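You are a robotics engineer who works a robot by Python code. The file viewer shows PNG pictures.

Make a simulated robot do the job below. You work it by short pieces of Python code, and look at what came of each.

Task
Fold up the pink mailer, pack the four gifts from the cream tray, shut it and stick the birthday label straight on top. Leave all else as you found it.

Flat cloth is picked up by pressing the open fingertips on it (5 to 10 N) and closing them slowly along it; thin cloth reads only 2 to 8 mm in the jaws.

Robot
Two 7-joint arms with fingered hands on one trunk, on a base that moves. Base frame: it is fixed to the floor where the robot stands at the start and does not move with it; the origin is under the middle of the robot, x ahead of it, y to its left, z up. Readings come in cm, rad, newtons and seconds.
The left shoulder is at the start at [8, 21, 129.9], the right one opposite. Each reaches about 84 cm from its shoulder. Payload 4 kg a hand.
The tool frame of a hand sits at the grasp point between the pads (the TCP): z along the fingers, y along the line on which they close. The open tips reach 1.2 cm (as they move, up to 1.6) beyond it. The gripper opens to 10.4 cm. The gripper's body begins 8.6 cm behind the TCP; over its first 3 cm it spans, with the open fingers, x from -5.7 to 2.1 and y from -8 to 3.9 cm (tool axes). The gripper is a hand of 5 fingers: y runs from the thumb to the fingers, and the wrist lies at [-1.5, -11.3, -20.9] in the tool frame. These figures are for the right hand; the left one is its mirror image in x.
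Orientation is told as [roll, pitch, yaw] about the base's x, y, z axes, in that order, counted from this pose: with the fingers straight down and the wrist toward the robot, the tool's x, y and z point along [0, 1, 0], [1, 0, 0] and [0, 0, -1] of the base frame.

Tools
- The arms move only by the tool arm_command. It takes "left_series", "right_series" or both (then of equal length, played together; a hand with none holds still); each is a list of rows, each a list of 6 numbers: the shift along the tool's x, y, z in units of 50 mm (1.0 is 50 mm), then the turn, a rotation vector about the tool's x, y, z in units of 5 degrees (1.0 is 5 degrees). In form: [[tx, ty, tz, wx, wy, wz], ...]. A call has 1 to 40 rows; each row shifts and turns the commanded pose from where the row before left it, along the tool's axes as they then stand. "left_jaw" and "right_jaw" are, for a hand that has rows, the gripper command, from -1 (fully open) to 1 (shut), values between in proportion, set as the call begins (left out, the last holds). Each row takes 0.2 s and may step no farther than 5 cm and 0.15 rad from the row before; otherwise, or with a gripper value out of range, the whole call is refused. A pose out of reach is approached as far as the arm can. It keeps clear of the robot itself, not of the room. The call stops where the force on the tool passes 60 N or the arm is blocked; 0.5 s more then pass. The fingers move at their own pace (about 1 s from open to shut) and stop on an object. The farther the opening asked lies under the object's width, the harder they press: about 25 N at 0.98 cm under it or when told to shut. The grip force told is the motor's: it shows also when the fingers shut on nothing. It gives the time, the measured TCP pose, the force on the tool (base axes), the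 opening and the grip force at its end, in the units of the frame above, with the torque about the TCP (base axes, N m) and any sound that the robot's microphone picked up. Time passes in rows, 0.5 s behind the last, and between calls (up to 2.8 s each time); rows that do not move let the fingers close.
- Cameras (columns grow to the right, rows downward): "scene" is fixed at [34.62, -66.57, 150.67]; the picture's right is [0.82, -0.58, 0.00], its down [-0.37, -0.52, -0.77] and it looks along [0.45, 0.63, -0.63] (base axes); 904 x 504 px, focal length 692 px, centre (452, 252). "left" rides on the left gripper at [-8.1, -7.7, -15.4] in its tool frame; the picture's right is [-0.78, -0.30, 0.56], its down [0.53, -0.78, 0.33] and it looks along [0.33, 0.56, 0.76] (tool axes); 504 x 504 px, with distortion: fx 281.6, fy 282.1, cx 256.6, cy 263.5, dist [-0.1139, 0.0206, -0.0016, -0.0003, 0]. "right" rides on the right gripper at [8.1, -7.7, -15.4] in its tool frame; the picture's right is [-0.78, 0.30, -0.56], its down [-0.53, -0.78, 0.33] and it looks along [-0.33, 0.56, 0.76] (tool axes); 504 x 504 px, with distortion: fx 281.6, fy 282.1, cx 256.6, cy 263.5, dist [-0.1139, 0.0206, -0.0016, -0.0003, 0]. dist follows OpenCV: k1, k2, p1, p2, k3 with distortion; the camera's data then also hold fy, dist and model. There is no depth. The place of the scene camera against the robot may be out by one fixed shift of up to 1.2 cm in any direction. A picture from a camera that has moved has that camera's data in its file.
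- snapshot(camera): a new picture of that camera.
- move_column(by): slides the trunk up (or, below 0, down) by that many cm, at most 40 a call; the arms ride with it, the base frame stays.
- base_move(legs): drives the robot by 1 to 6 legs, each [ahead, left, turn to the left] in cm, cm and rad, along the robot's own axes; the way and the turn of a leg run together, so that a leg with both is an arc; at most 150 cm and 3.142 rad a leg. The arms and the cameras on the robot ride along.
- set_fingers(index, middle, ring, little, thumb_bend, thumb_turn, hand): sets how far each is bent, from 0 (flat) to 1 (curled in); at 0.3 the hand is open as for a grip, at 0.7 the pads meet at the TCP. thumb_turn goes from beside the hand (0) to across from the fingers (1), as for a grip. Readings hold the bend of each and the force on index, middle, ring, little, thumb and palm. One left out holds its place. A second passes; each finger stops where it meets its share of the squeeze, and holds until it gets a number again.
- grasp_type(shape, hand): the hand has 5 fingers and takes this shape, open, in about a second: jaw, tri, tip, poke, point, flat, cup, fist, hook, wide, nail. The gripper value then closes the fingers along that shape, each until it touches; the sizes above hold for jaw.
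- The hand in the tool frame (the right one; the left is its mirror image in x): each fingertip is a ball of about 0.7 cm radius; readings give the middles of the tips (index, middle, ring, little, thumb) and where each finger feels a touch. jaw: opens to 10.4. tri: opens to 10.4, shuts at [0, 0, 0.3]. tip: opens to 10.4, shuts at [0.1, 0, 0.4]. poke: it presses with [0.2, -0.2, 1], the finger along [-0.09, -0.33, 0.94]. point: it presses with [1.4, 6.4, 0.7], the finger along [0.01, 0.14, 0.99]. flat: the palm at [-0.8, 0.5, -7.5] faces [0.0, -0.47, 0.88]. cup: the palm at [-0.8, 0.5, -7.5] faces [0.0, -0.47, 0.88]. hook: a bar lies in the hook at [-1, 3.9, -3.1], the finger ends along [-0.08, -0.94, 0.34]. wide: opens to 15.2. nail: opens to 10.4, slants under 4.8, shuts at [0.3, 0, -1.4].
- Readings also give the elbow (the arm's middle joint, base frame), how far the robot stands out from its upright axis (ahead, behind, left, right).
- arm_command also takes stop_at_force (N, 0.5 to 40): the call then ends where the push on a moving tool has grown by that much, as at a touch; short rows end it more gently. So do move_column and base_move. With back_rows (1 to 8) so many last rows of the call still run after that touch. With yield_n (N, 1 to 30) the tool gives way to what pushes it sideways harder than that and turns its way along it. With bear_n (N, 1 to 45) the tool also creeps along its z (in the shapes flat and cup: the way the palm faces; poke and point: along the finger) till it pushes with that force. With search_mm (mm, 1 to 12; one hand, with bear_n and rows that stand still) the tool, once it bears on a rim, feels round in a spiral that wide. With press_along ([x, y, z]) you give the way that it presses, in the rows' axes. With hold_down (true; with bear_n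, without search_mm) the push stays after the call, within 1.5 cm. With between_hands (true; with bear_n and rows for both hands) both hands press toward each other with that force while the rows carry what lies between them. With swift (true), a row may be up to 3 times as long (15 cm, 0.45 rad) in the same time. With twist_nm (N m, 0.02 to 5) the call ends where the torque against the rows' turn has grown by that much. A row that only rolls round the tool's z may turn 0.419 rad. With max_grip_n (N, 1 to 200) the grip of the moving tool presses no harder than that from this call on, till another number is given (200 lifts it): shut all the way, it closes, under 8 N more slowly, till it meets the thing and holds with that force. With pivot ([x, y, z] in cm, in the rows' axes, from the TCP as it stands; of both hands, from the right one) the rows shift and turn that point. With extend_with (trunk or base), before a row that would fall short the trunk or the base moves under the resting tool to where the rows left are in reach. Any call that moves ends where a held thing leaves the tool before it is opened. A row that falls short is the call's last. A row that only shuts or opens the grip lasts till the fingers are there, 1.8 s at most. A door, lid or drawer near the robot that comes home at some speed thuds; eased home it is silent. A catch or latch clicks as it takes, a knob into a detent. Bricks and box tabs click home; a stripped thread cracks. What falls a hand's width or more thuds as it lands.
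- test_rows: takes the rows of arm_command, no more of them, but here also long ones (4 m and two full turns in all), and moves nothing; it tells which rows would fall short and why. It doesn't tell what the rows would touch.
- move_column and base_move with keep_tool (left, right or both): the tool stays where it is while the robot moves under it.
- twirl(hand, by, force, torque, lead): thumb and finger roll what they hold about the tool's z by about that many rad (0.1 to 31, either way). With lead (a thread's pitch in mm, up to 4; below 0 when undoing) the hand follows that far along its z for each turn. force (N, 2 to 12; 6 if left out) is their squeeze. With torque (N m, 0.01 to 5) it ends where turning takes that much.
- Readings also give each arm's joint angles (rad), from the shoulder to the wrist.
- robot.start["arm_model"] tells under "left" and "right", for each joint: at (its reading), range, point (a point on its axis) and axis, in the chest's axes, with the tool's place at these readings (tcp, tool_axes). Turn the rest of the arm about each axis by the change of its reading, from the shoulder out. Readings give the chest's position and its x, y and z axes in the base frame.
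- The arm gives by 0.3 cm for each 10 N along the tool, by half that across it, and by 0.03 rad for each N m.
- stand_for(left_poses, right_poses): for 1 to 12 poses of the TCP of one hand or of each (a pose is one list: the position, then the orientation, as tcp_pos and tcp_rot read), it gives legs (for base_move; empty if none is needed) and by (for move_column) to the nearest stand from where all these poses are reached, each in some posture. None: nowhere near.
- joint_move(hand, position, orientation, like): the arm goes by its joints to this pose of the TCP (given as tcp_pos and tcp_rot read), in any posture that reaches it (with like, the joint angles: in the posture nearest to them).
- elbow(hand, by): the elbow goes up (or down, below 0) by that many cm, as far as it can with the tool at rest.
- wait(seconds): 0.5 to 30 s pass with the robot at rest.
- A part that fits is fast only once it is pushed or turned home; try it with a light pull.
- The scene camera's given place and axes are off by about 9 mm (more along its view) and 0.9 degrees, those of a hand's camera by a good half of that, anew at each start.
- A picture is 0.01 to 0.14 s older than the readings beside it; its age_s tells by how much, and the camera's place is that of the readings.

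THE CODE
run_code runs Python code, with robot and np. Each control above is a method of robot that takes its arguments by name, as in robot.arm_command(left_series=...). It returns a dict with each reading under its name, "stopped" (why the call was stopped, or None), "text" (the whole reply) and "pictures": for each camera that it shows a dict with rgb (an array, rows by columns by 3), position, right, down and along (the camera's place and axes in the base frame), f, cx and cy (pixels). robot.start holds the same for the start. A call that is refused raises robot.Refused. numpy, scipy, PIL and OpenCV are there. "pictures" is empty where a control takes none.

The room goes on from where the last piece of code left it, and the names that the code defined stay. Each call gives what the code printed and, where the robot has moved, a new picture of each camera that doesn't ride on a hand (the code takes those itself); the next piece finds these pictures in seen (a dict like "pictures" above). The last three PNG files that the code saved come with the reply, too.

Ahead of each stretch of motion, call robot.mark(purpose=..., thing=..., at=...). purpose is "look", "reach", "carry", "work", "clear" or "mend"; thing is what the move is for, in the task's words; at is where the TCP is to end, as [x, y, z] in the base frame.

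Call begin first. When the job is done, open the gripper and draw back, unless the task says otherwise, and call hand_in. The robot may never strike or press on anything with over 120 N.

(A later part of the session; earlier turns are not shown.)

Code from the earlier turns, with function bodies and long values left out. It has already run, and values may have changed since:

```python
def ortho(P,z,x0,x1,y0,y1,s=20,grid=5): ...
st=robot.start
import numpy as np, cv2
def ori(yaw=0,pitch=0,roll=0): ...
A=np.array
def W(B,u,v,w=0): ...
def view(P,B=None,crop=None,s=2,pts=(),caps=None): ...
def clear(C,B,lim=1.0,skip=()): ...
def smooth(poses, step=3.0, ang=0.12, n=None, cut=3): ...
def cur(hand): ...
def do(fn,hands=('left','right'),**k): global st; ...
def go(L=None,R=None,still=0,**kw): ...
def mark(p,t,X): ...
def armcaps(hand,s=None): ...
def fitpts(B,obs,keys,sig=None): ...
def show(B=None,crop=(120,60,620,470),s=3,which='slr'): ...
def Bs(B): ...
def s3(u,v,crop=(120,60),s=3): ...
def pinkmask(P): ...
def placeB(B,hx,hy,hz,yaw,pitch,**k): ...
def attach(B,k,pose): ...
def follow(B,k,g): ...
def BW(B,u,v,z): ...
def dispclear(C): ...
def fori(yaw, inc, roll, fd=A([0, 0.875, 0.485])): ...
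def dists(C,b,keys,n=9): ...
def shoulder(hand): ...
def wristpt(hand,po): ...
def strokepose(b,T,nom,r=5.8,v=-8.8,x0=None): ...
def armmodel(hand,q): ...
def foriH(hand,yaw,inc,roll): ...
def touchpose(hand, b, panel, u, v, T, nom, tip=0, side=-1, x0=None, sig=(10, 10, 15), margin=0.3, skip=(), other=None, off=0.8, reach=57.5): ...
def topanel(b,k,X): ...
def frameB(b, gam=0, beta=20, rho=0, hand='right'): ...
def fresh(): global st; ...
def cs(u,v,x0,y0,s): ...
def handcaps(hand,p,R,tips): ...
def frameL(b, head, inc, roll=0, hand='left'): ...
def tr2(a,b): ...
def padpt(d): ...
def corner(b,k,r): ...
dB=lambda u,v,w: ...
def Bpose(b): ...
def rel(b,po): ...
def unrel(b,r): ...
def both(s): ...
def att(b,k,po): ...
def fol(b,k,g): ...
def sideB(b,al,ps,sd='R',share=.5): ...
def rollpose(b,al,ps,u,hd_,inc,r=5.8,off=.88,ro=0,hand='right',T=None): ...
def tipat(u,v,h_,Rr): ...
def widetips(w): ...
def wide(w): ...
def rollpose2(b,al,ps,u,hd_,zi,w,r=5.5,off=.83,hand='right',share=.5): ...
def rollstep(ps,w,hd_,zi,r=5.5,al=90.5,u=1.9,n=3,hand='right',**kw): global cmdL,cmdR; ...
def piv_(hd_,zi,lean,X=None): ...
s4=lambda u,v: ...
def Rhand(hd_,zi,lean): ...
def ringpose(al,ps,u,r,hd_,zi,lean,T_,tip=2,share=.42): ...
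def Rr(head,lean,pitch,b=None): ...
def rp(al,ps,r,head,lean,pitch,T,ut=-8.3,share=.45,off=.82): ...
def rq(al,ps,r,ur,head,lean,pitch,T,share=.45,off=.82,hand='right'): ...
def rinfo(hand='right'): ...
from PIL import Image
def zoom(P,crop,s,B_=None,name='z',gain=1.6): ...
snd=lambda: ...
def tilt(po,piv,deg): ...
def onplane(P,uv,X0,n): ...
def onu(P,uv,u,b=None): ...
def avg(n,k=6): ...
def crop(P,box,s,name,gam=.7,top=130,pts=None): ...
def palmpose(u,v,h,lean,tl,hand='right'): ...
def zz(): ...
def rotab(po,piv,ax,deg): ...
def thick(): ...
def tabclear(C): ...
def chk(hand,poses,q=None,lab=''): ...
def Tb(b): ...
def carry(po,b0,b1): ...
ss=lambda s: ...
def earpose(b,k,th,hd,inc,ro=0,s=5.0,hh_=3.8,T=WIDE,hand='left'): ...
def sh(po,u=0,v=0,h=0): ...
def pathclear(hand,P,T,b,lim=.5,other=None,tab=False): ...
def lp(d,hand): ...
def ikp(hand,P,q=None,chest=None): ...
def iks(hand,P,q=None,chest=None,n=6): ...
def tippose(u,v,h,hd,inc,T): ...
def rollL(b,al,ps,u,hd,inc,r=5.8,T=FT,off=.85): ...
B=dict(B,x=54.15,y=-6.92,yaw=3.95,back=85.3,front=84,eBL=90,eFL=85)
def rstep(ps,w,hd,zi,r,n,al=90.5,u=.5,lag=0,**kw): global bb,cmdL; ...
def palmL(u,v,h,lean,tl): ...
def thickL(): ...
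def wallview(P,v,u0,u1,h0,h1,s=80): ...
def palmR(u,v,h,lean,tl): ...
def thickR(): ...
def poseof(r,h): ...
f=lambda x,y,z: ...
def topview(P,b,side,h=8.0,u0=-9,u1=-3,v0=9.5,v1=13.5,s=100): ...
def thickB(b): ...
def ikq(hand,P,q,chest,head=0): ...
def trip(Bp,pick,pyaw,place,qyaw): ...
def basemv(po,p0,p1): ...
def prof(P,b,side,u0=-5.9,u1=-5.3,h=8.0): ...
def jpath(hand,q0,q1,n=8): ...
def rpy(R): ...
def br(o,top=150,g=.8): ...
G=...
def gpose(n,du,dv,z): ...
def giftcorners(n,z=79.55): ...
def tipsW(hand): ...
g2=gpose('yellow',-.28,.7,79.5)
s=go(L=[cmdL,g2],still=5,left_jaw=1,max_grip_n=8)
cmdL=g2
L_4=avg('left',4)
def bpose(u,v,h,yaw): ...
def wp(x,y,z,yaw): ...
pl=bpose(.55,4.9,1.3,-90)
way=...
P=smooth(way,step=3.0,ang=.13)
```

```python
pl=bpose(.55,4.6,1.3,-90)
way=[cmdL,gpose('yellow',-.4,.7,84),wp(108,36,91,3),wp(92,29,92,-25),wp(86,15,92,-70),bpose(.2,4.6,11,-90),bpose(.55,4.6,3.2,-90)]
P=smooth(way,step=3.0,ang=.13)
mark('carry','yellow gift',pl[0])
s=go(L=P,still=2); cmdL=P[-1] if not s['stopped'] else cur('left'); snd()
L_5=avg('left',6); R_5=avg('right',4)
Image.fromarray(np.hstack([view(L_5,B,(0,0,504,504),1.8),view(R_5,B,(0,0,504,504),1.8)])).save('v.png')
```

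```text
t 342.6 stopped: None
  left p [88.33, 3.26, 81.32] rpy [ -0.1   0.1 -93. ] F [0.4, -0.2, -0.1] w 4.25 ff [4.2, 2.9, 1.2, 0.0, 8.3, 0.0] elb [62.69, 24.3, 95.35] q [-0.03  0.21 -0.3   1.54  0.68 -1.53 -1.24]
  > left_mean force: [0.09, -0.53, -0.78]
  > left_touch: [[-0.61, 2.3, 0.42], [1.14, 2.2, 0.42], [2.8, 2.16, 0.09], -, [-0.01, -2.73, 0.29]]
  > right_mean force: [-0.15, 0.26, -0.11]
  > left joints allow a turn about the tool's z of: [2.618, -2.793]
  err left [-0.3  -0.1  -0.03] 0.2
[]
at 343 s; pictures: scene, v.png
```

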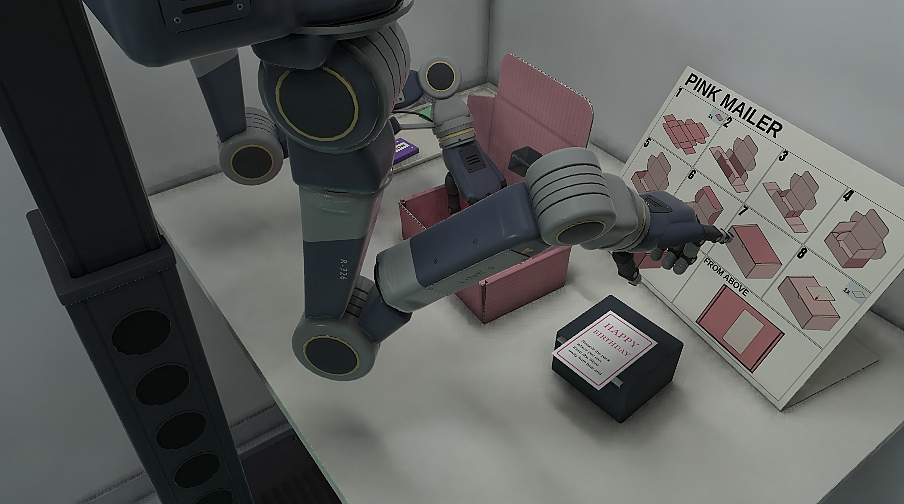

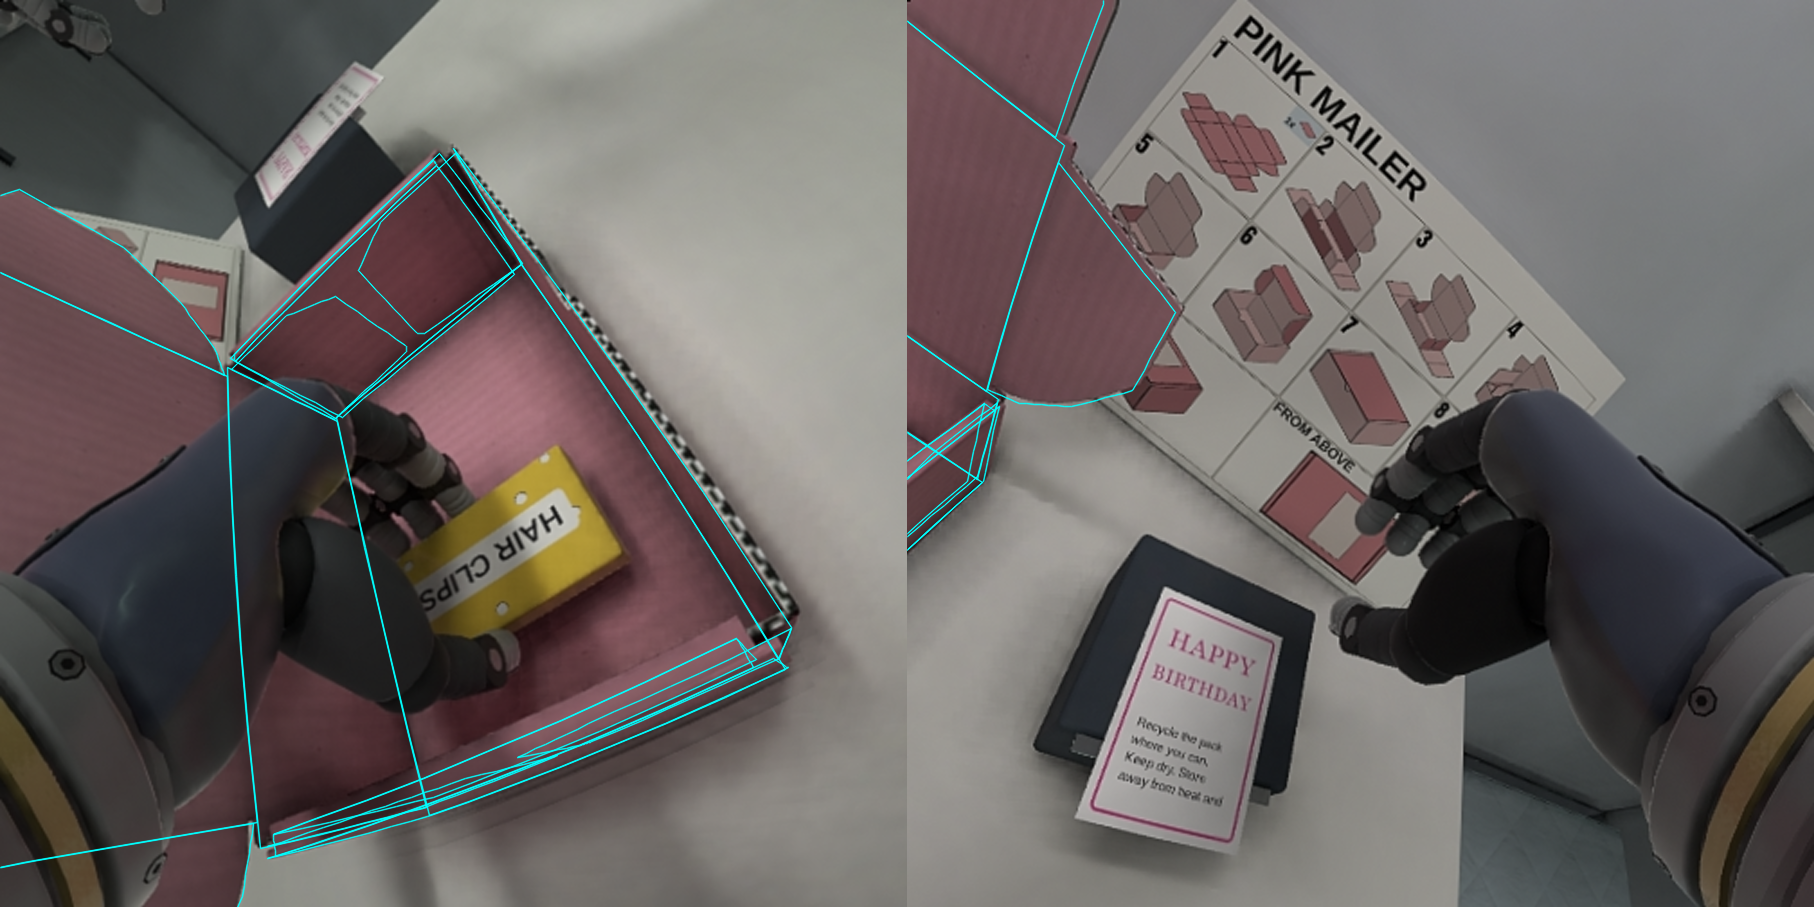

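```python
Image.fromarray(wallview(avg('left',12),-10.8,-8.5,8.5,-1.5,9.5,70)).save('cmp.png')
P=[cmdL]+[bpose(.55,4.6,h,-90) for h in (2.4,1.8,1.45,1.25)]
s=go(L=P); cmdL=P[-1]
if not s['stopped']:
    out=bpose(.0,4.4,11.5,-88)
    P=[cmdL,cmdL,cmdL]+smooth([cmdL,bpose(.5,4.4,4,-90),out],step=2.5)[1:]
    mark('clear','yellow gift',out[0])
    s=go(L=P,left_jaw=wide(6.2)); cmdL=out if not s['stopped'] else cur('left'); snd()
L_6=avg('left',4)
Image.fromarray(view(L_6,B,(100,100,504,504),2.2)).save('v.png')
```

```text
t 343.6 stopped: None
  left p [88.62, 3.31, 79.47] rpy [  0.   -0.1 -93. ] F [0.0, -0.2, 2.7] w 4.25 ff [6.8, 2.8, 1.1, 0.0, 8.3, 0.0] elb [62.49, 24.39, 95.15] q [-0.02  0.2  -0.3   1.48  0.68 -1.49 -1.29]
  > left_touch: [[-0.74, 2.54, 0.7], [1.15, 2.17, 0.39], [2.78, 2.06, 0.08], -, [-0.01, -2.81, 0.24]]
  > left joints allow a turn about the tool's z of: [2.443, -2.967]
  err left [-0.01 -0.05  0.07] 0.2
t 346.7 stopped: None
  left p [88.08, 3.06, 89.52] rpy [  0.2   0.1 -91.3] F [0.3, 0.8, 0.2] w 6.22 ff [0.1, 0.0, 0.0, 0.0, 0.1, 0.1] elb [65.18, 24.04, 95.8] q [-0.04  0.29 -0.29  1.74  0.7  -1.73 -1.04]
  > left joints allow a turn about the tool's z of: [2.793, -2.269]
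  err left [ 0.01 -0.13 -0.13] 0.2
[]
at 347 s; pictures: scene, cmp.png, v.png
```

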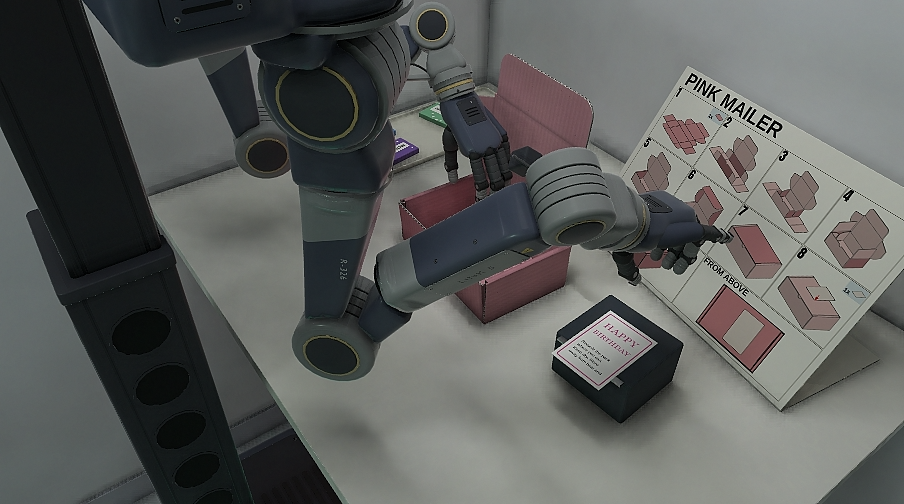

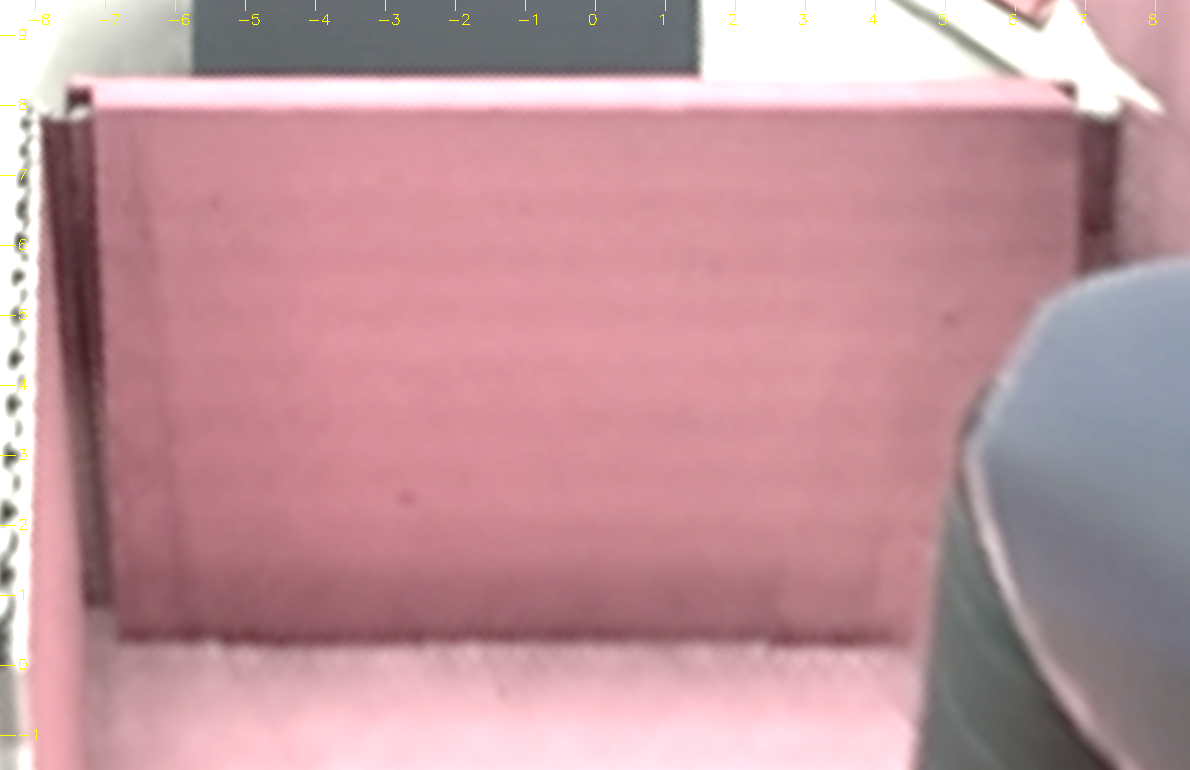

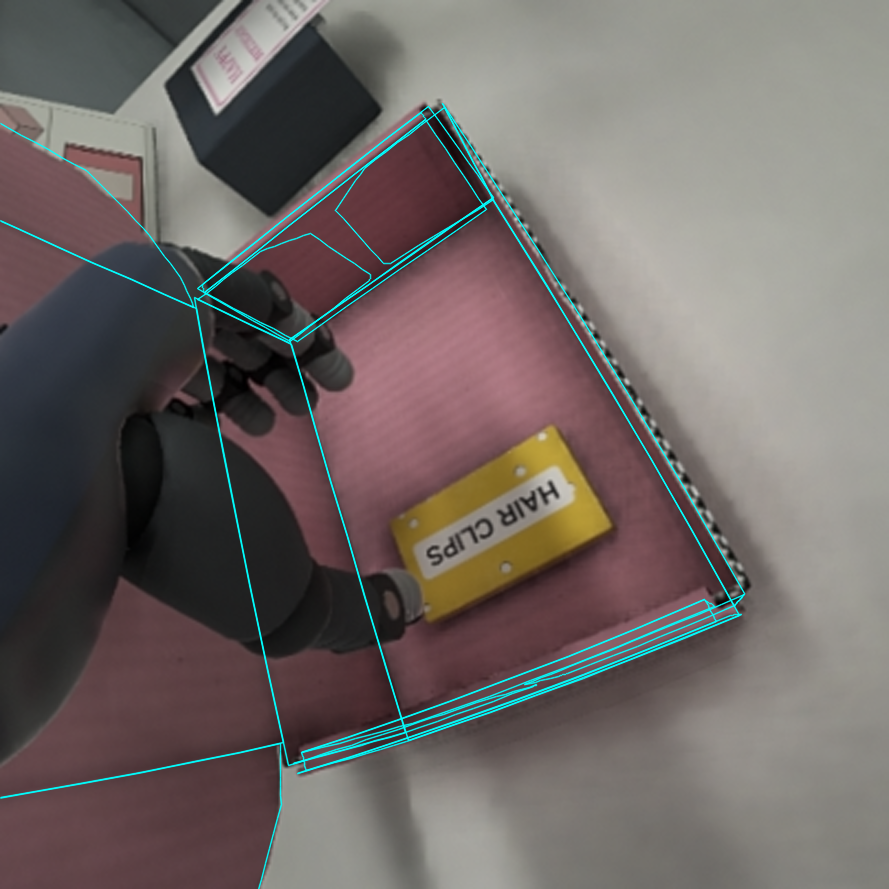

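```python
def pickway(n,du,dv,start,extra):
    return [start]+extra+[gpose(n,du-.5,dv,86),gpose(n,du,dv,81.5)]
def descend(n,du,dv,z=79.5):
    return [gpose(n,du,dv,zz) for zz in (80.5,79.9,z+.1,z)]
way=pickway('green',0,.2,cmdL,[wp(86,14,92,-70),wp(91,28,92,-25),wp(103,36,90,5)])
P=smooth(way,step=3.0,ang=.13)+descend('green',0,.2); print(len(P)); iks('left',P,n=4)
print(pathclear('left',P,widetips(9),B,2.5))
```

```text
26
  0 e 0.0 q [-0.05  0.31 -0.29  1.72  0.71 -1.73 -1.04] elb [65. 24. 96.] wr [ 90.  15. 111.]
  6 e 0.0 q [ 0.3   0.09 -0.14  2.05  0.62 -1.81 -0.92] elb [59. 24. 95.] wr [ 83.  28. 113.]
  12 e 0.0 q [ 0.36  0.18  0.04  1.94  0.39 -1.59 -0.59] elb [61. 25. 95.] wr [ 84.  35. 112.]
  18 e 0.0 q [ 0.28  0.5   0.08  1.34  0.08 -1.2  -0.19] elb [70. 27. 98.] wr [ 97.  37. 108.]
  24 e 0.0 q [ 0.28  0.52  0.08  1.07  0.06 -0.95 -0.17] elb [71. 27. 98.] wr [ 99.  38. 101.]
  25 e 0.0 q [ 0.28  0.52  0.08  1.07  0.06 -0.95 -0.17] elb [71. 27. 98.] wr [ 99.  38. 100.]
  max err 0.02 elb y 24.0 27.0 elb z 95.0 q6 -1.83 q4 1.07 2.05 q5 0.06 0.71 q7 -1.04 -0.16
{'table': (0.2, 'mid3', 25)}
at 347 s; pictures: none, as the robot has not moved
```

```python
mark('reach','green gift',P[-1][0])
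s=go(L=P,left_jaw=wide(9.0)); cmdL=P[-1]
print(np.round(tipsW('left'),2),st.get('left_touch'))
L_7=avg('left',4)
crop(L_7,(170,180,420,440),4,'l.png',gam=1,top=200,pts=[giftcorners('green')]+[[t] for t in tipsW('left')])
```

```text
t 352.0 stopped: None
  left p [110.21, 38.83, 79.63] rpy [-0.1  0.  12.5] F [0.5, 0.5, 0.5] w 8.99 ff [0.1, 0.1, 0.0, 0.0, 0.1, 0.0] elb [70.7, 27.06, 97.78] q [ 0.29  0.5   0.09  1.1   0.06 -0.96 -0.17]
  > left joints allow a turn about the tool's z of: [1.222, -1.745]
  err left [ 0.05 -0.02  0.13] 0.2
[[115.35  39.34  79.28]
 [115.12  41.03  79.25]
 [114.68  42.73  79.53]
 [114.25  44.16  81.26]
 [104.99  37.68  79.38]] None
at 352 s; pictures: scene, l.png
```

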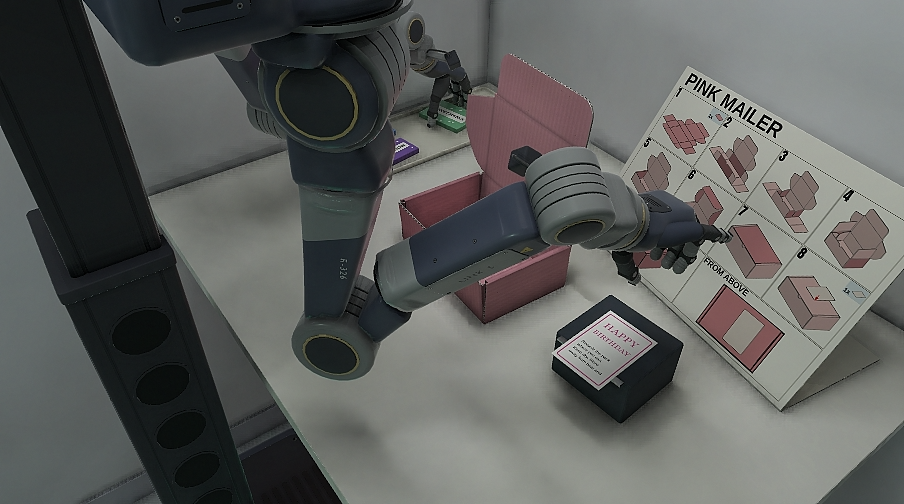

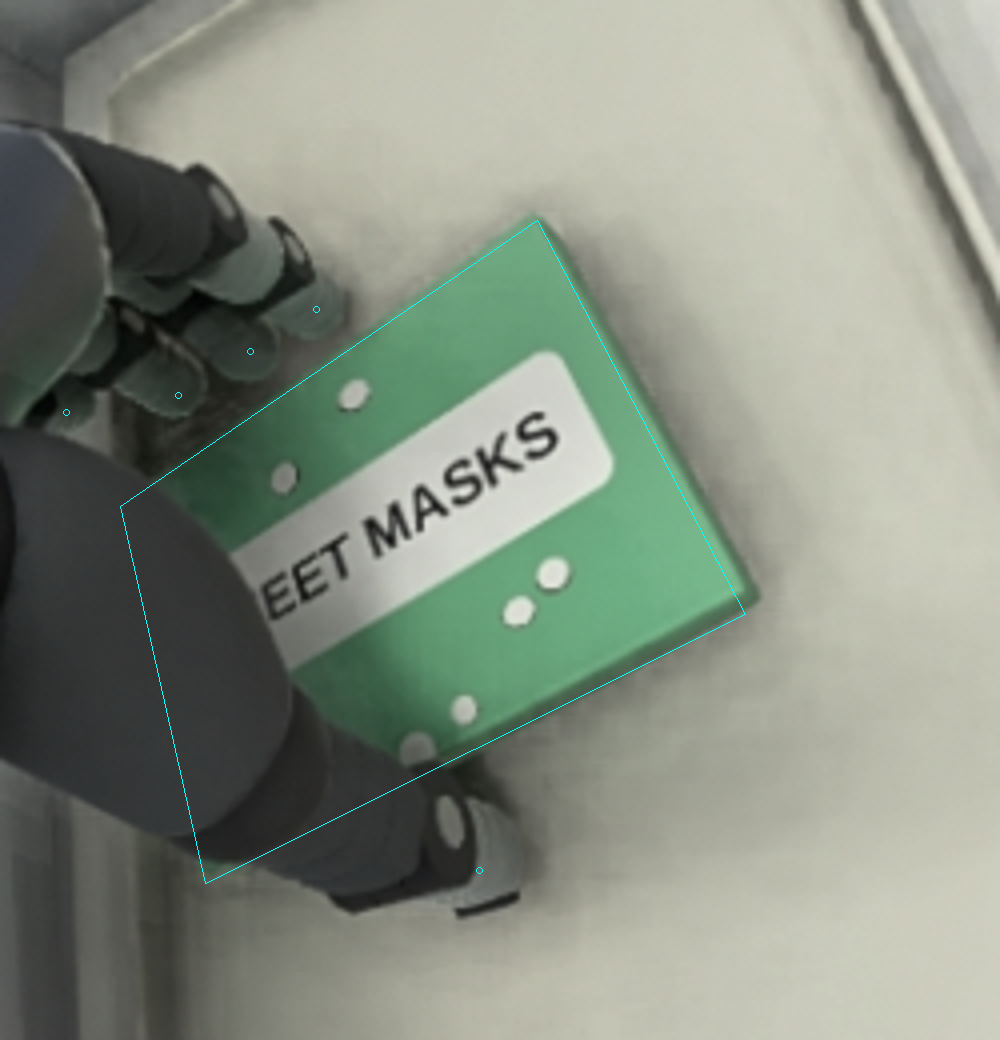

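```python
g2=gpose('green',0,.2,79.35)
s=go(L=[cmdL,g2],still=5,left_jaw=1,max_grip_n=8); cmdL=g2
print(np.round(tipsW('left'),2),st.get('left_touch'),st['left_finger_force'])
pl=bpose(-.35,-3.5,1.2,0)
way=[cmdL,gpose('green',-.3,.2,84),wp(98,35,90,8),wp(85,24,91,2),wp(85.5,5,91,-2),bpose(-.8,-3.5,10.5,0),bpose(-.35,-3.5,3.2,0)]
P=smooth(way,step=3.0,ang=.13); print(len(P)); iks('left',P+[pl],n=4)
print(pathclear('left',P+[pl],widetips(7.4),B,2.5,other=handcaps('right',*cur('right'),widetips(2.7))+armcaps('right')))
print(clear(handcaps('left',*pl,widetips(8.6)),B,1.5))
```

```text
t 353.5 stopped: None
  left p [110.24, 38.78, 79.6] rpy [-0.1 -0.4 12.4] F [2.1, 1.1, 3.5] w 7.62 ff [0.1, 3.5, 0.0, 0.0, 0.4, 0.0] elb [70.49, 27.17, 97.98] q [ 0.29  0.5   0.09  1.1   0.06 -0.95 -0.18]
  > left_mean force: [1.37, 0.59, 2.34]
  > left_touch: [-, [0.85, 4.32, 1.22], -, -, [-0.03, -4.13, 0.19]]
  > right_mean force: [0.16, -0.07, 0.07]
  > left joints allow a turn about the tool's z of: [1.222, -1.745]
  err left [ 0.08 -0.07  0.25] 0.4
[[114.47  39.11  79.22]
 [114.24  40.71  79.23]
 [113.56  42.36  79.49]
 [113.42  43.99  80.9 ]
 [105.56  37.75  79.34]] [None, [0.85, 4.32, 1.22], None, None, [-0.03, -4.13, 0.19]] 0.0
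27
  0 e 0.01 q [ 0.28  0.51  0.09  1.07  0.06 -0.94 -0.17] elb [71. 27. 98.] wr [ 99.  38. 100.]
  7 e 0.0 q [ 0.28  0.2   0.08  1.84  0.12 -1.41 -0.21] elb [62. 25. 95.] wr [ 86.  34. 111.]
  14 e 0.0 q [ 0.07 -0.29 -0.2   2.31 -0.13 -1.39  0.1 ] elb [48. 24. 97.] wr [ 74.  21. 112.]
  21 e 0.0 q [-0.26  0.16 -0.71  1.93 -0.41 -1.64  0.83] elb [62. 24. 95.] wr [ 75.   2. 111.]
  27 e 0.0 q [-0.28  0.2  -0.82  1.53 -0.42 -1.35  1.09] elb [63. 24. 95.] wr [ 76.  -3. 100.]
  max err 0.02 elb y 23.0 27.0 elb z 95.0 q6 -1.64 q4 1.07 2.31 q5 -0.43 0.12 q7 -0.21 1.09
{'table': (-0.08, 'mid3', 0), 'other': (8.7, 'cam', 'cam', 23), 'front': (1.43, 'thumb2', 27), 'lid': (1.71, 'mid1', 26), 'back': (1.43, 'mid2', 27), 'base': (-0.29, 'mid3', 27)}
[('base', 'mid3', -0.2), ('front', 'thumb2', 1.02), ('back', 'mid2', 1.03), ('table', 'mid3', 0.01)]
at 353 s; pictures: scene
```

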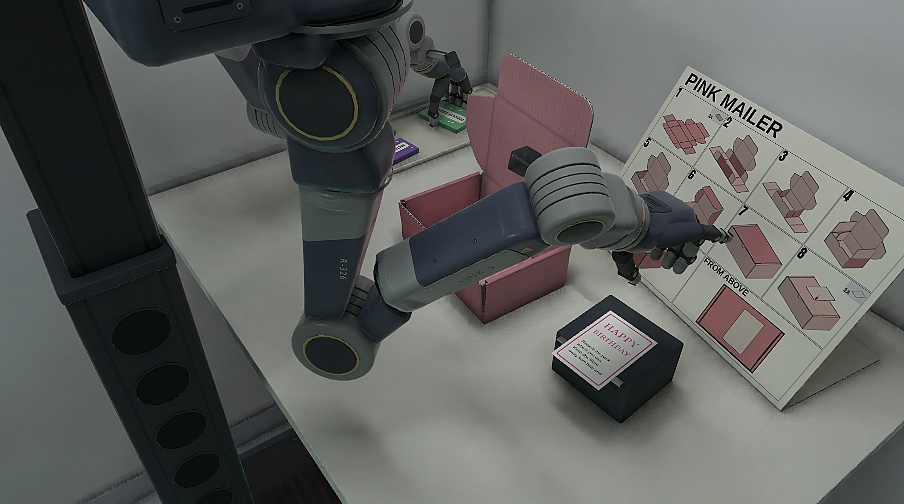

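```python
s=do('arm_command',hands=('left',),left_series=[[0]*6],left_jaw=1,max_grip_n=8)
print(np.round(tipsW('left'),2),st.get('left_touch'),st['left_finger_force'])
```

```text
t 353.7 stopped: None
  left p [110.25, 38.78, 79.61] rpy [-0.1 -0.5 12.4] F [1.8, 1.7, 3.3] w 7.57 ff [0.0, 3.5, 0.0, 0.0, 0.4, 0.0] elb [70.49, 27.17, 97.98] q [ 0.29  0.5   0.09  1.1   0.06 -0.95 -0.18]
  > left_mean force: [1.47, -0.38, 2.86]
  > left_touch: [-, [0.88, 4.32, 1.19], -, -, [-0.01, -4.08, 0.22]]
  > right_mean force: [0.05, -0.04, 0.02]
  > left joints allow a turn about the tool's z of: [1.222, -1.745]
[[114.48  39.11  79.24]
 [114.25  40.71  79.25]
 [113.64  42.35  79.62]
 [113.49  43.85  80.94]
 [105.57  37.75  79.34]] [None, [0.88, 4.32, 1.19], None, None, [-0.01, -4.08, 0.22]] 0.0
at 354 s; pictures: scene
```

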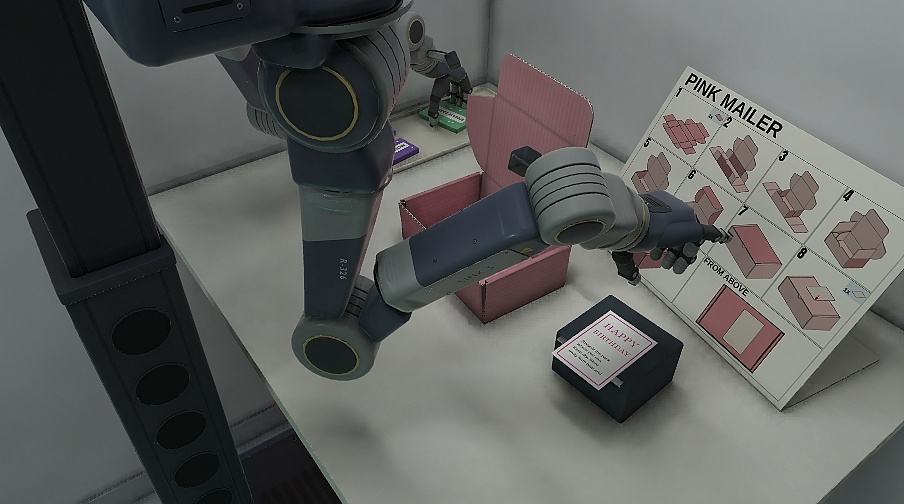

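```python
g3=gpose('green',0,.2,79.5)
s=go(L=[cmdL,g3],still=3,left_jaw=1,max_grip_n=9); cmdL=g3
print(np.round(tipsW('left'),2),st.get('left_touch'),st['left_finger_force'])
```

```text
t 355.4 stopped: None
  left p [110.13, 38.66, 79.64] rpy [ 0.  -0.1 12.5] F [0.6, -0.3, 1.1] w 7.22 ff [4.6, 2.9, 0.8, 0.1, 6.7, 0.0] elb [70.49, 27.17, 97.98] q [ 0.29  0.5   0.09  1.1   0.06 -0.96 -0.17]
  > left_mean force: [0.77, 0.14, 1.13]
  > left_touch: [[-0.54, 3.63, 0.4], [1.02, 3.75, 0.91], [2.8, 3.5, 0.15], -, [-0.06, -3.92, 0.26]]
  > right_mean force: [0.34, -0.33, -0.38]
  > left joints allow a turn about the tool's z of: [1.222, -1.745]
  err left [-0.03 -0.19  0.14] 0.2
[[114.23  39.    79.2 ]
 [113.87  40.54  79.27]
 [113.52  42.24  79.62]
 [113.37  43.74  80.94]
 [105.67  37.72  79.28]] [[-0.54, 3.63, 0.4], [1.02, 3.75, 0.91], [2.8, 3.5, 0.15], None, [-0.06, -3.92, 0.26]] 9.0
at 355 s; pictures: scene
```

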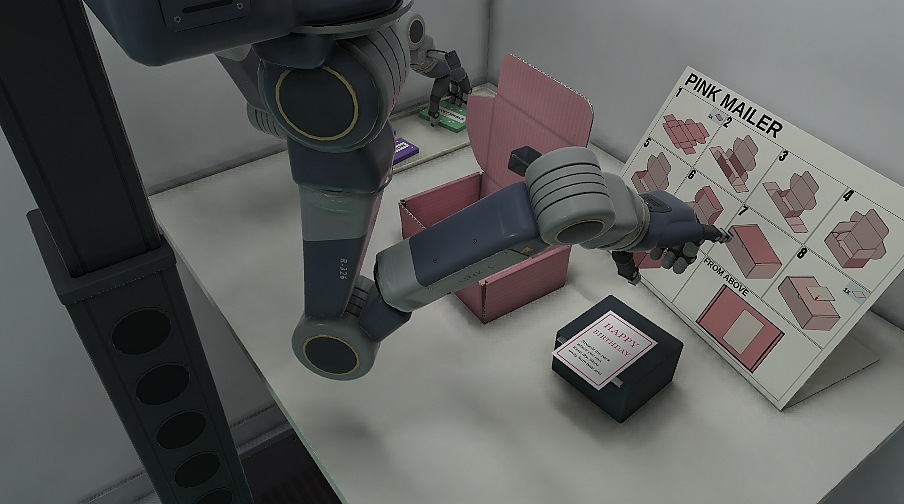

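```python
pl=bpose(-.3,-3.6,1.25,0)
way=[cmdL,gpose('green',-.3,.2,84),wp(98,35,90,8),wp(85,24,91,2),wp(85.5,5,91,-2),bpose(-.7,-3.6,10.5,0),bpose(-.3,-3.6,3.2,0)]
P=smooth(way,step=3.0,ang=.13)
mark('carry','green gift',pl[0])
s=go(L=P,still=2); cmdL=P[-1] if not s['stopped'] else cur('left'); snd()
L_5=avg('left',6)
Image.fromarray(view(L_5,B,(0,0,504,504),2)).save('v.png')
Image.fromarray(wallview(L_5,10.8,-8.5,8.5,-1.5,9.5,60)).save('cmp.png')
```

```text
t 361.2 stopped: None
  left p [87.38, -4.69, 81.37] rpy [-0.1  0.1 -3. ] F [-0.3, -0.3, -0.5] w 7.23 ff [4.4, 2.1, 0.7, 0.0, 7.0, 0.1] elb [62.92, 23.44, 95.32] q [-0.37  0.19 -0.71  1.59 -0.43 -1.41  1.05]
  > left_mean force: [0.06, 0.06, -0.6]
  > left_touch: [[-0.6, 3.57, 0.34], [1.09, 3.47, 0.44], [2.81, 3.45, 0.1], -, [0.0, -3.97, 0.29]]
  > right_mean force: [0.45, -0.29, 0.26]
  > left joints allow a turn about the tool's z of: [4.014, -2.443]
  err left [0.06 0.09 0.02] 0.3
[]
at 361 s; pictures: scene, v.png, cmp.png
```

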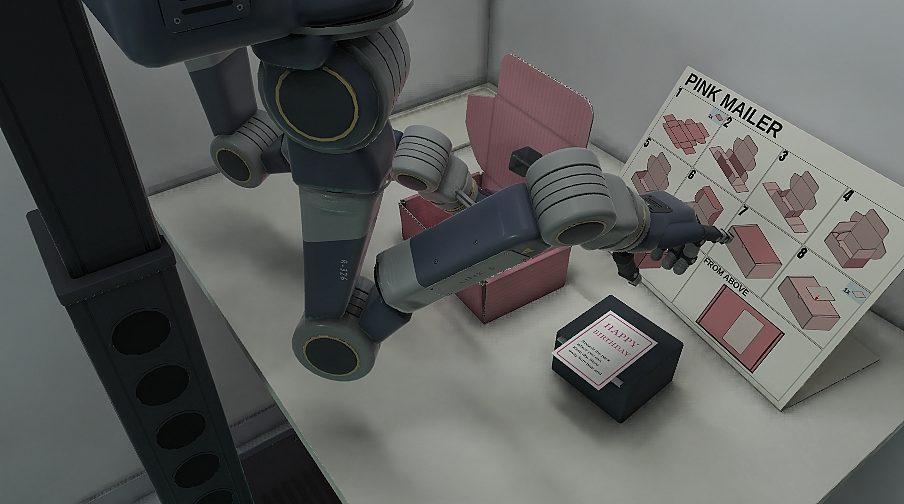

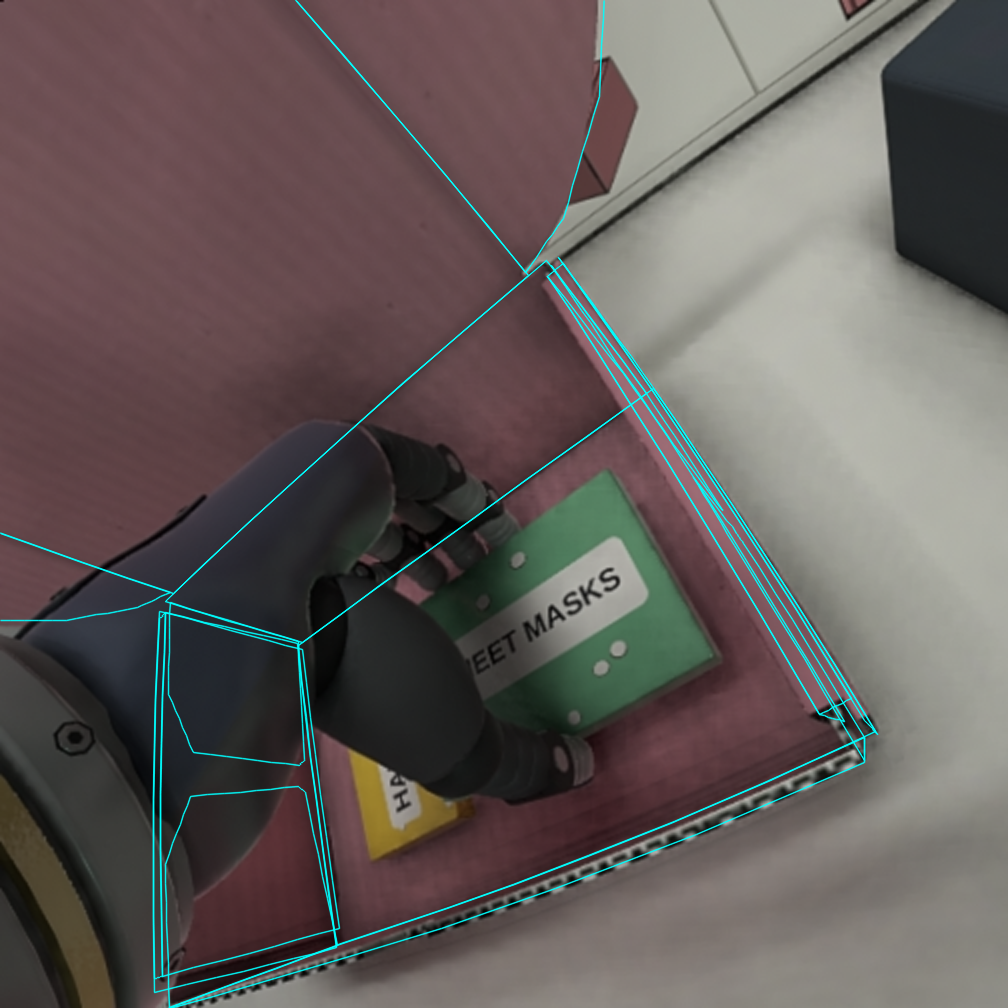

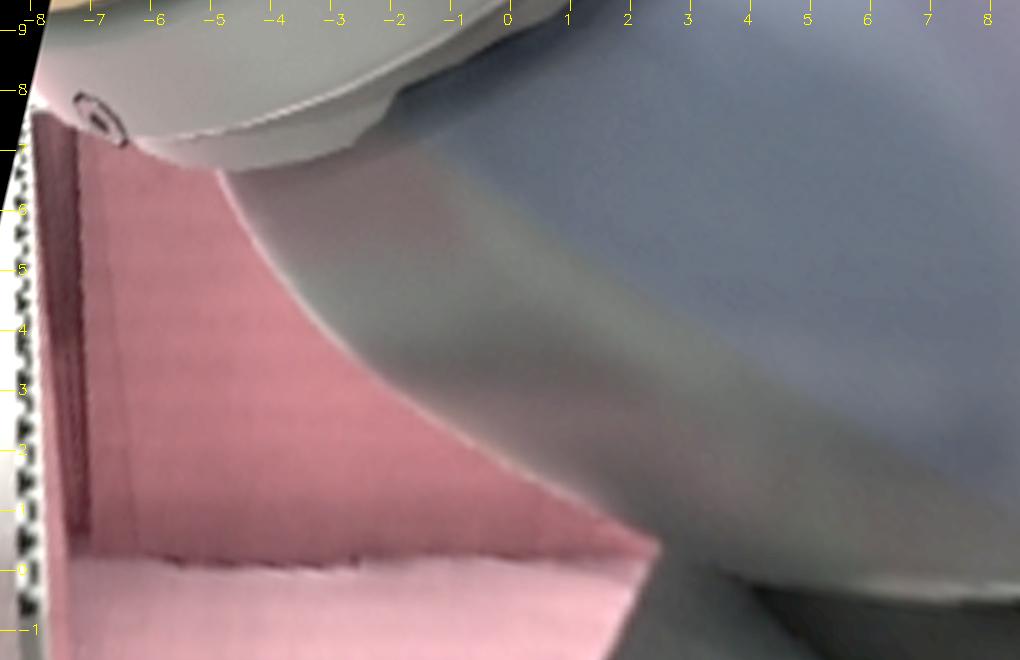

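```python
P=[cmdL]+[bpose(-.3,-3.6,h,0) for h in (2.4,1.8,1.45,1.27)]
s=go(L=P); cmdL=P[-1]
if not s['stopped']:
    out=bpose(-1.0,-3.3,11.5,3)
    P=[cmdL,cmdL,cmdL]+smooth([cmdL,bpose(-.35,-3.6,4,0),out],step=2.5)[1:]
    mark('clear','green gift',out[0])
    s=go(L=P,left_jaw=wide(8.7)); cmdL=out if not s['stopped'] else cur('left'); snd()
L_6=avg('left',4)
Image.fromarray(view(L_6,B,(100,100,504,504),2.2)).save('v.png')
G['purple']=dict(c=A([92.35,33.15]),yaw=98.6,w=5.3,l=9.95)
# du along closing (+y world), dv along tool x (-x world)
hv=gpose('purple',.3,-1.4,83)
way=[cmdL,wp(85.5,8,92,15),wp(86,24,92,50),wp(91,33,89,88),hv]
P=smooth(way,step=3.0,ang=.13); print(len(P)); iks('left',P+[gpose('purple',.3,-1.4,79.5)],n=6)
print(pathclear('left',P+[gpose('purple',.3,-1.4,79.5)],widetips(6.5),B,3.5))
```

```text
t 362.3 stopped: None
  left p [87.28, -5.04, 79.4] rpy [-0.1  0.  -3. ] F [0.9, 0.2, 0.7] w 7.1 ff [3.8, 3.9, 0.9, 0.0, 7.0, 0.0] elb [62.4, 23.48, 95.35] q [-0.37  0.19 -0.71  1.53 -0.44 -1.35  1.08]
  > left_touch: [[-0.6, 3.56, 0.41], [1.03, 3.62, 0.66], [2.71, 3.47, 0.05], -, [0.02, -3.96, 0.22]]
  > left joints allow a turn about the tool's z of: [4.014, -2.269]
  err left [-0.04 -0.26 -0.02] 0.2
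t 365.9 stopped: None
  left p [86.54, -4.6, 89.82] rpy [-0.1 -0.2 -0.2] F [0.6, 1.1, -0.7] w 8.72 ff [0.0, 0.0, 0.0, 0.0, 0.1, 0.0] elb [66.45, 21.78, 96.27] q [-0.4   0.32 -0.73  1.78 -0.37 -1.72  1.03]
  > left joints allow a turn about the tool's z of: [4.363, -0.524]
  err left [-0.1  -0.16  0.17] 0.2
[]
20
  0 e 0.01 q [-0.39  0.33 -0.73  1.76 -0.36 -1.71  1.03] elb [66. 22. 96.] wr [ 75.  -3. 111.]
  3 e 0.0 q [-0.3   0.18 -0.67  1.95 -0.47 -1.77  0.96] elb [62. 24. 95.] wr [ 75.   2. 112.]
  6 e 0.0 q [-0.19  0.02 -0.58  2.12 -0.58 -1.8   0.91] elb [57. 25. 95.] wr [ 74.   8. 113.]
  9 e 0.0 q [-0.07 -0.05 -0.46  2.17 -0.64 -1.82  0.95] elb [55. 25. 95.] wr [ 76.  13. 113.]
  12 e 0.0 q [ 0.06  0.02 -0.35  2.09 -0.65 -1.87  1.07] elb [57. 25. 95.] wr [ 80.  17. 112.]
  15 e 0.0 q [ 0.09  0.17 -0.24  1.86 -0.66 -1.94  1.29] elb [61. 25. 95.] wr [ 87.  20. 110.]
  18 e 0.0 q [ 0.14  0.29 -0.24  1.52 -0.6  -1.9   1.61] elb [65. 25. 96.] wr [ 93.  22. 105.]
  20 e 0.0 q [ 0.23  0.29 -0.36  1.38 -0.54 -1.8   1.74] elb [64. 26. 96.] wr [ 94.  22. 100.]
  max err 0.02 elb y 22.0 26.0 elb z 95.0 q6 -1.94 q4 1.38 2.17 q5 -0.66 -0.36 q7 0.91 1.74
{'lid': (3.09, 'mid1', 0), 'table': (0.03, 'mid3', 20)}
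at 366 s; pictures: scene, v.png
```

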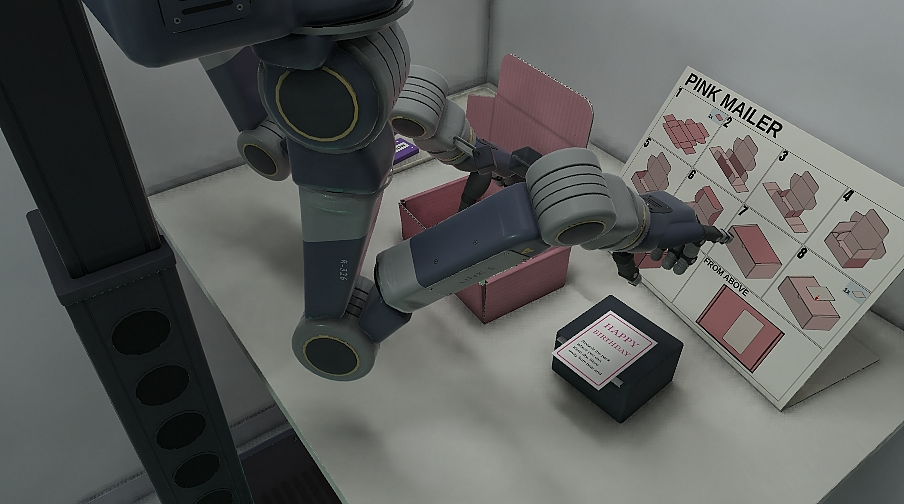

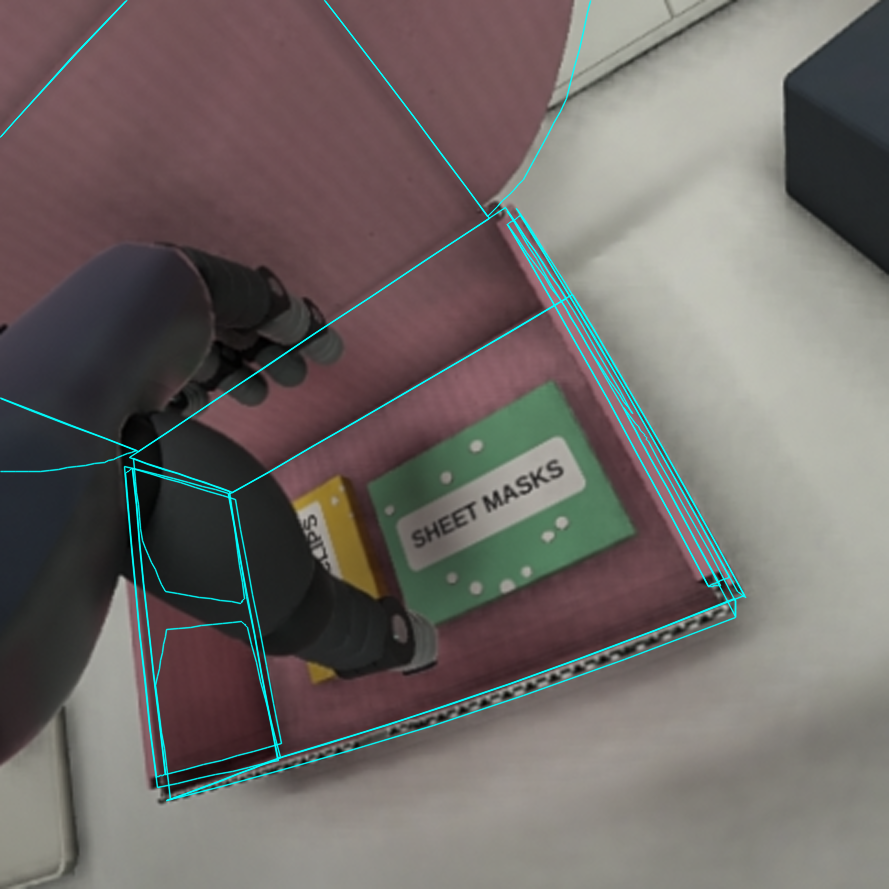

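```python
way=[cmdL,wp(85.5,8,90.5,12),wp(85.5,22,89,40),wp(90,32,85.5,85),hv]
P=smooth(way,step=3.0,ang=.13); print(len(P)); iks('left',P+[gpose('purple',.3,-1.4,79.5)],n=4)
pc=pathclear('left',P+[gpose('purple',.3,-1.4,79.5)],widetips(6.5),B,3.5); print(pc)
o=ikp('left',P)
if o[:,6].min()>-1.9 and all(v[0]>1.5 for k,v in pc.items() if k!='table'):
    mark('reach','purple gift',gpose('purple',.3,-1.4,79.5)[0])
    s=go(L=P,left_jaw=wide(6.5)); cmdL=hv
    L_3=avg('left',8); print(np.round(tipsW('left'),2))
    crop(L_3,(170,200,420,450),4,'l.png',gam=1,top=200,pts=[giftcorners('purple')]+[[t] for t in tipsW('left')])
    Image.fromarray(ortho(L_3,79.5,85,101,25,45,45,1)).save('o.png')
```

```text
20
  0 e 0.01 q [-0.39  0.33 -0.73  1.76 -0.36 -1.71  1.03] elb [66. 22. 96.] wr [ 75.  -3. 111.]
  5 e 0.0 q [-0.16 -0.   -0.65  2.07 -0.55 -1.68  0.86] elb [57. 25. 95.] wr [ 74.   7. 111.]
  10 e 0.0 q [ 0.04 -0.17 -0.42  2.14 -0.63 -1.63  0.93] elb [51. 24. 96.] wr [ 76.  16. 110.]
  15 e 0.0 q [ 0.19  0.07 -0.37  1.85 -0.64 -1.82  1.33] elb [58. 25. 95.] wr [ 85.  19. 107.]
  20 e 0.0 q [ 0.23  0.29 -0.37  1.38 -0.53 -1.81  1.74] elb [64. 26. 96.] wr [ 94.  22. 100.]
  max err 0.02 elb y 22.0 26.0 elb z 95.0 q6 -1.89 q4 1.38 2.15 q5 -0.65 -0.36 q7 0.86 1.74
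{'lid': (3.09, 'mid1', 0), 'front': (3.09, 'thumb3', 6), 'oL': (2.85, 'thumb3', 7), 'sL': (2.8, 'thumb3', 6), 'iL': (2.8, 'thumb3', 6), 'eFL': (3.14, 'thumb3', 6), 'table': (0.03, 'mid3', 20)}
t 370.1 stopped: None
  left p [93.59, 33.76, 82.89] rpy [-0.1  0.2 98.9] F [-0.3, -0.2, -0.4] w 6.76 ff [0.0, 0.1, 0.1, 0.1, 0.0, 0.0] elb [64.86, 25.33, 95.67] q [ 0.14  0.29 -0.22  1.5  -0.59 -1.88  1.65]
  > left joints allow a turn about the tool's z of: [5.061, -2.094]
  err left [-0.1   0.1  -0.11] 0.4
[[93.51 37.81 82.47]
 [91.82 37.56 82.5 ]
 [90.3  37.39 82.78]
 [88.8  37.22 84.1 ]
 [94.24 29.75 82.64]]
at 370 s; pictures: scene, l.png, o.png
```

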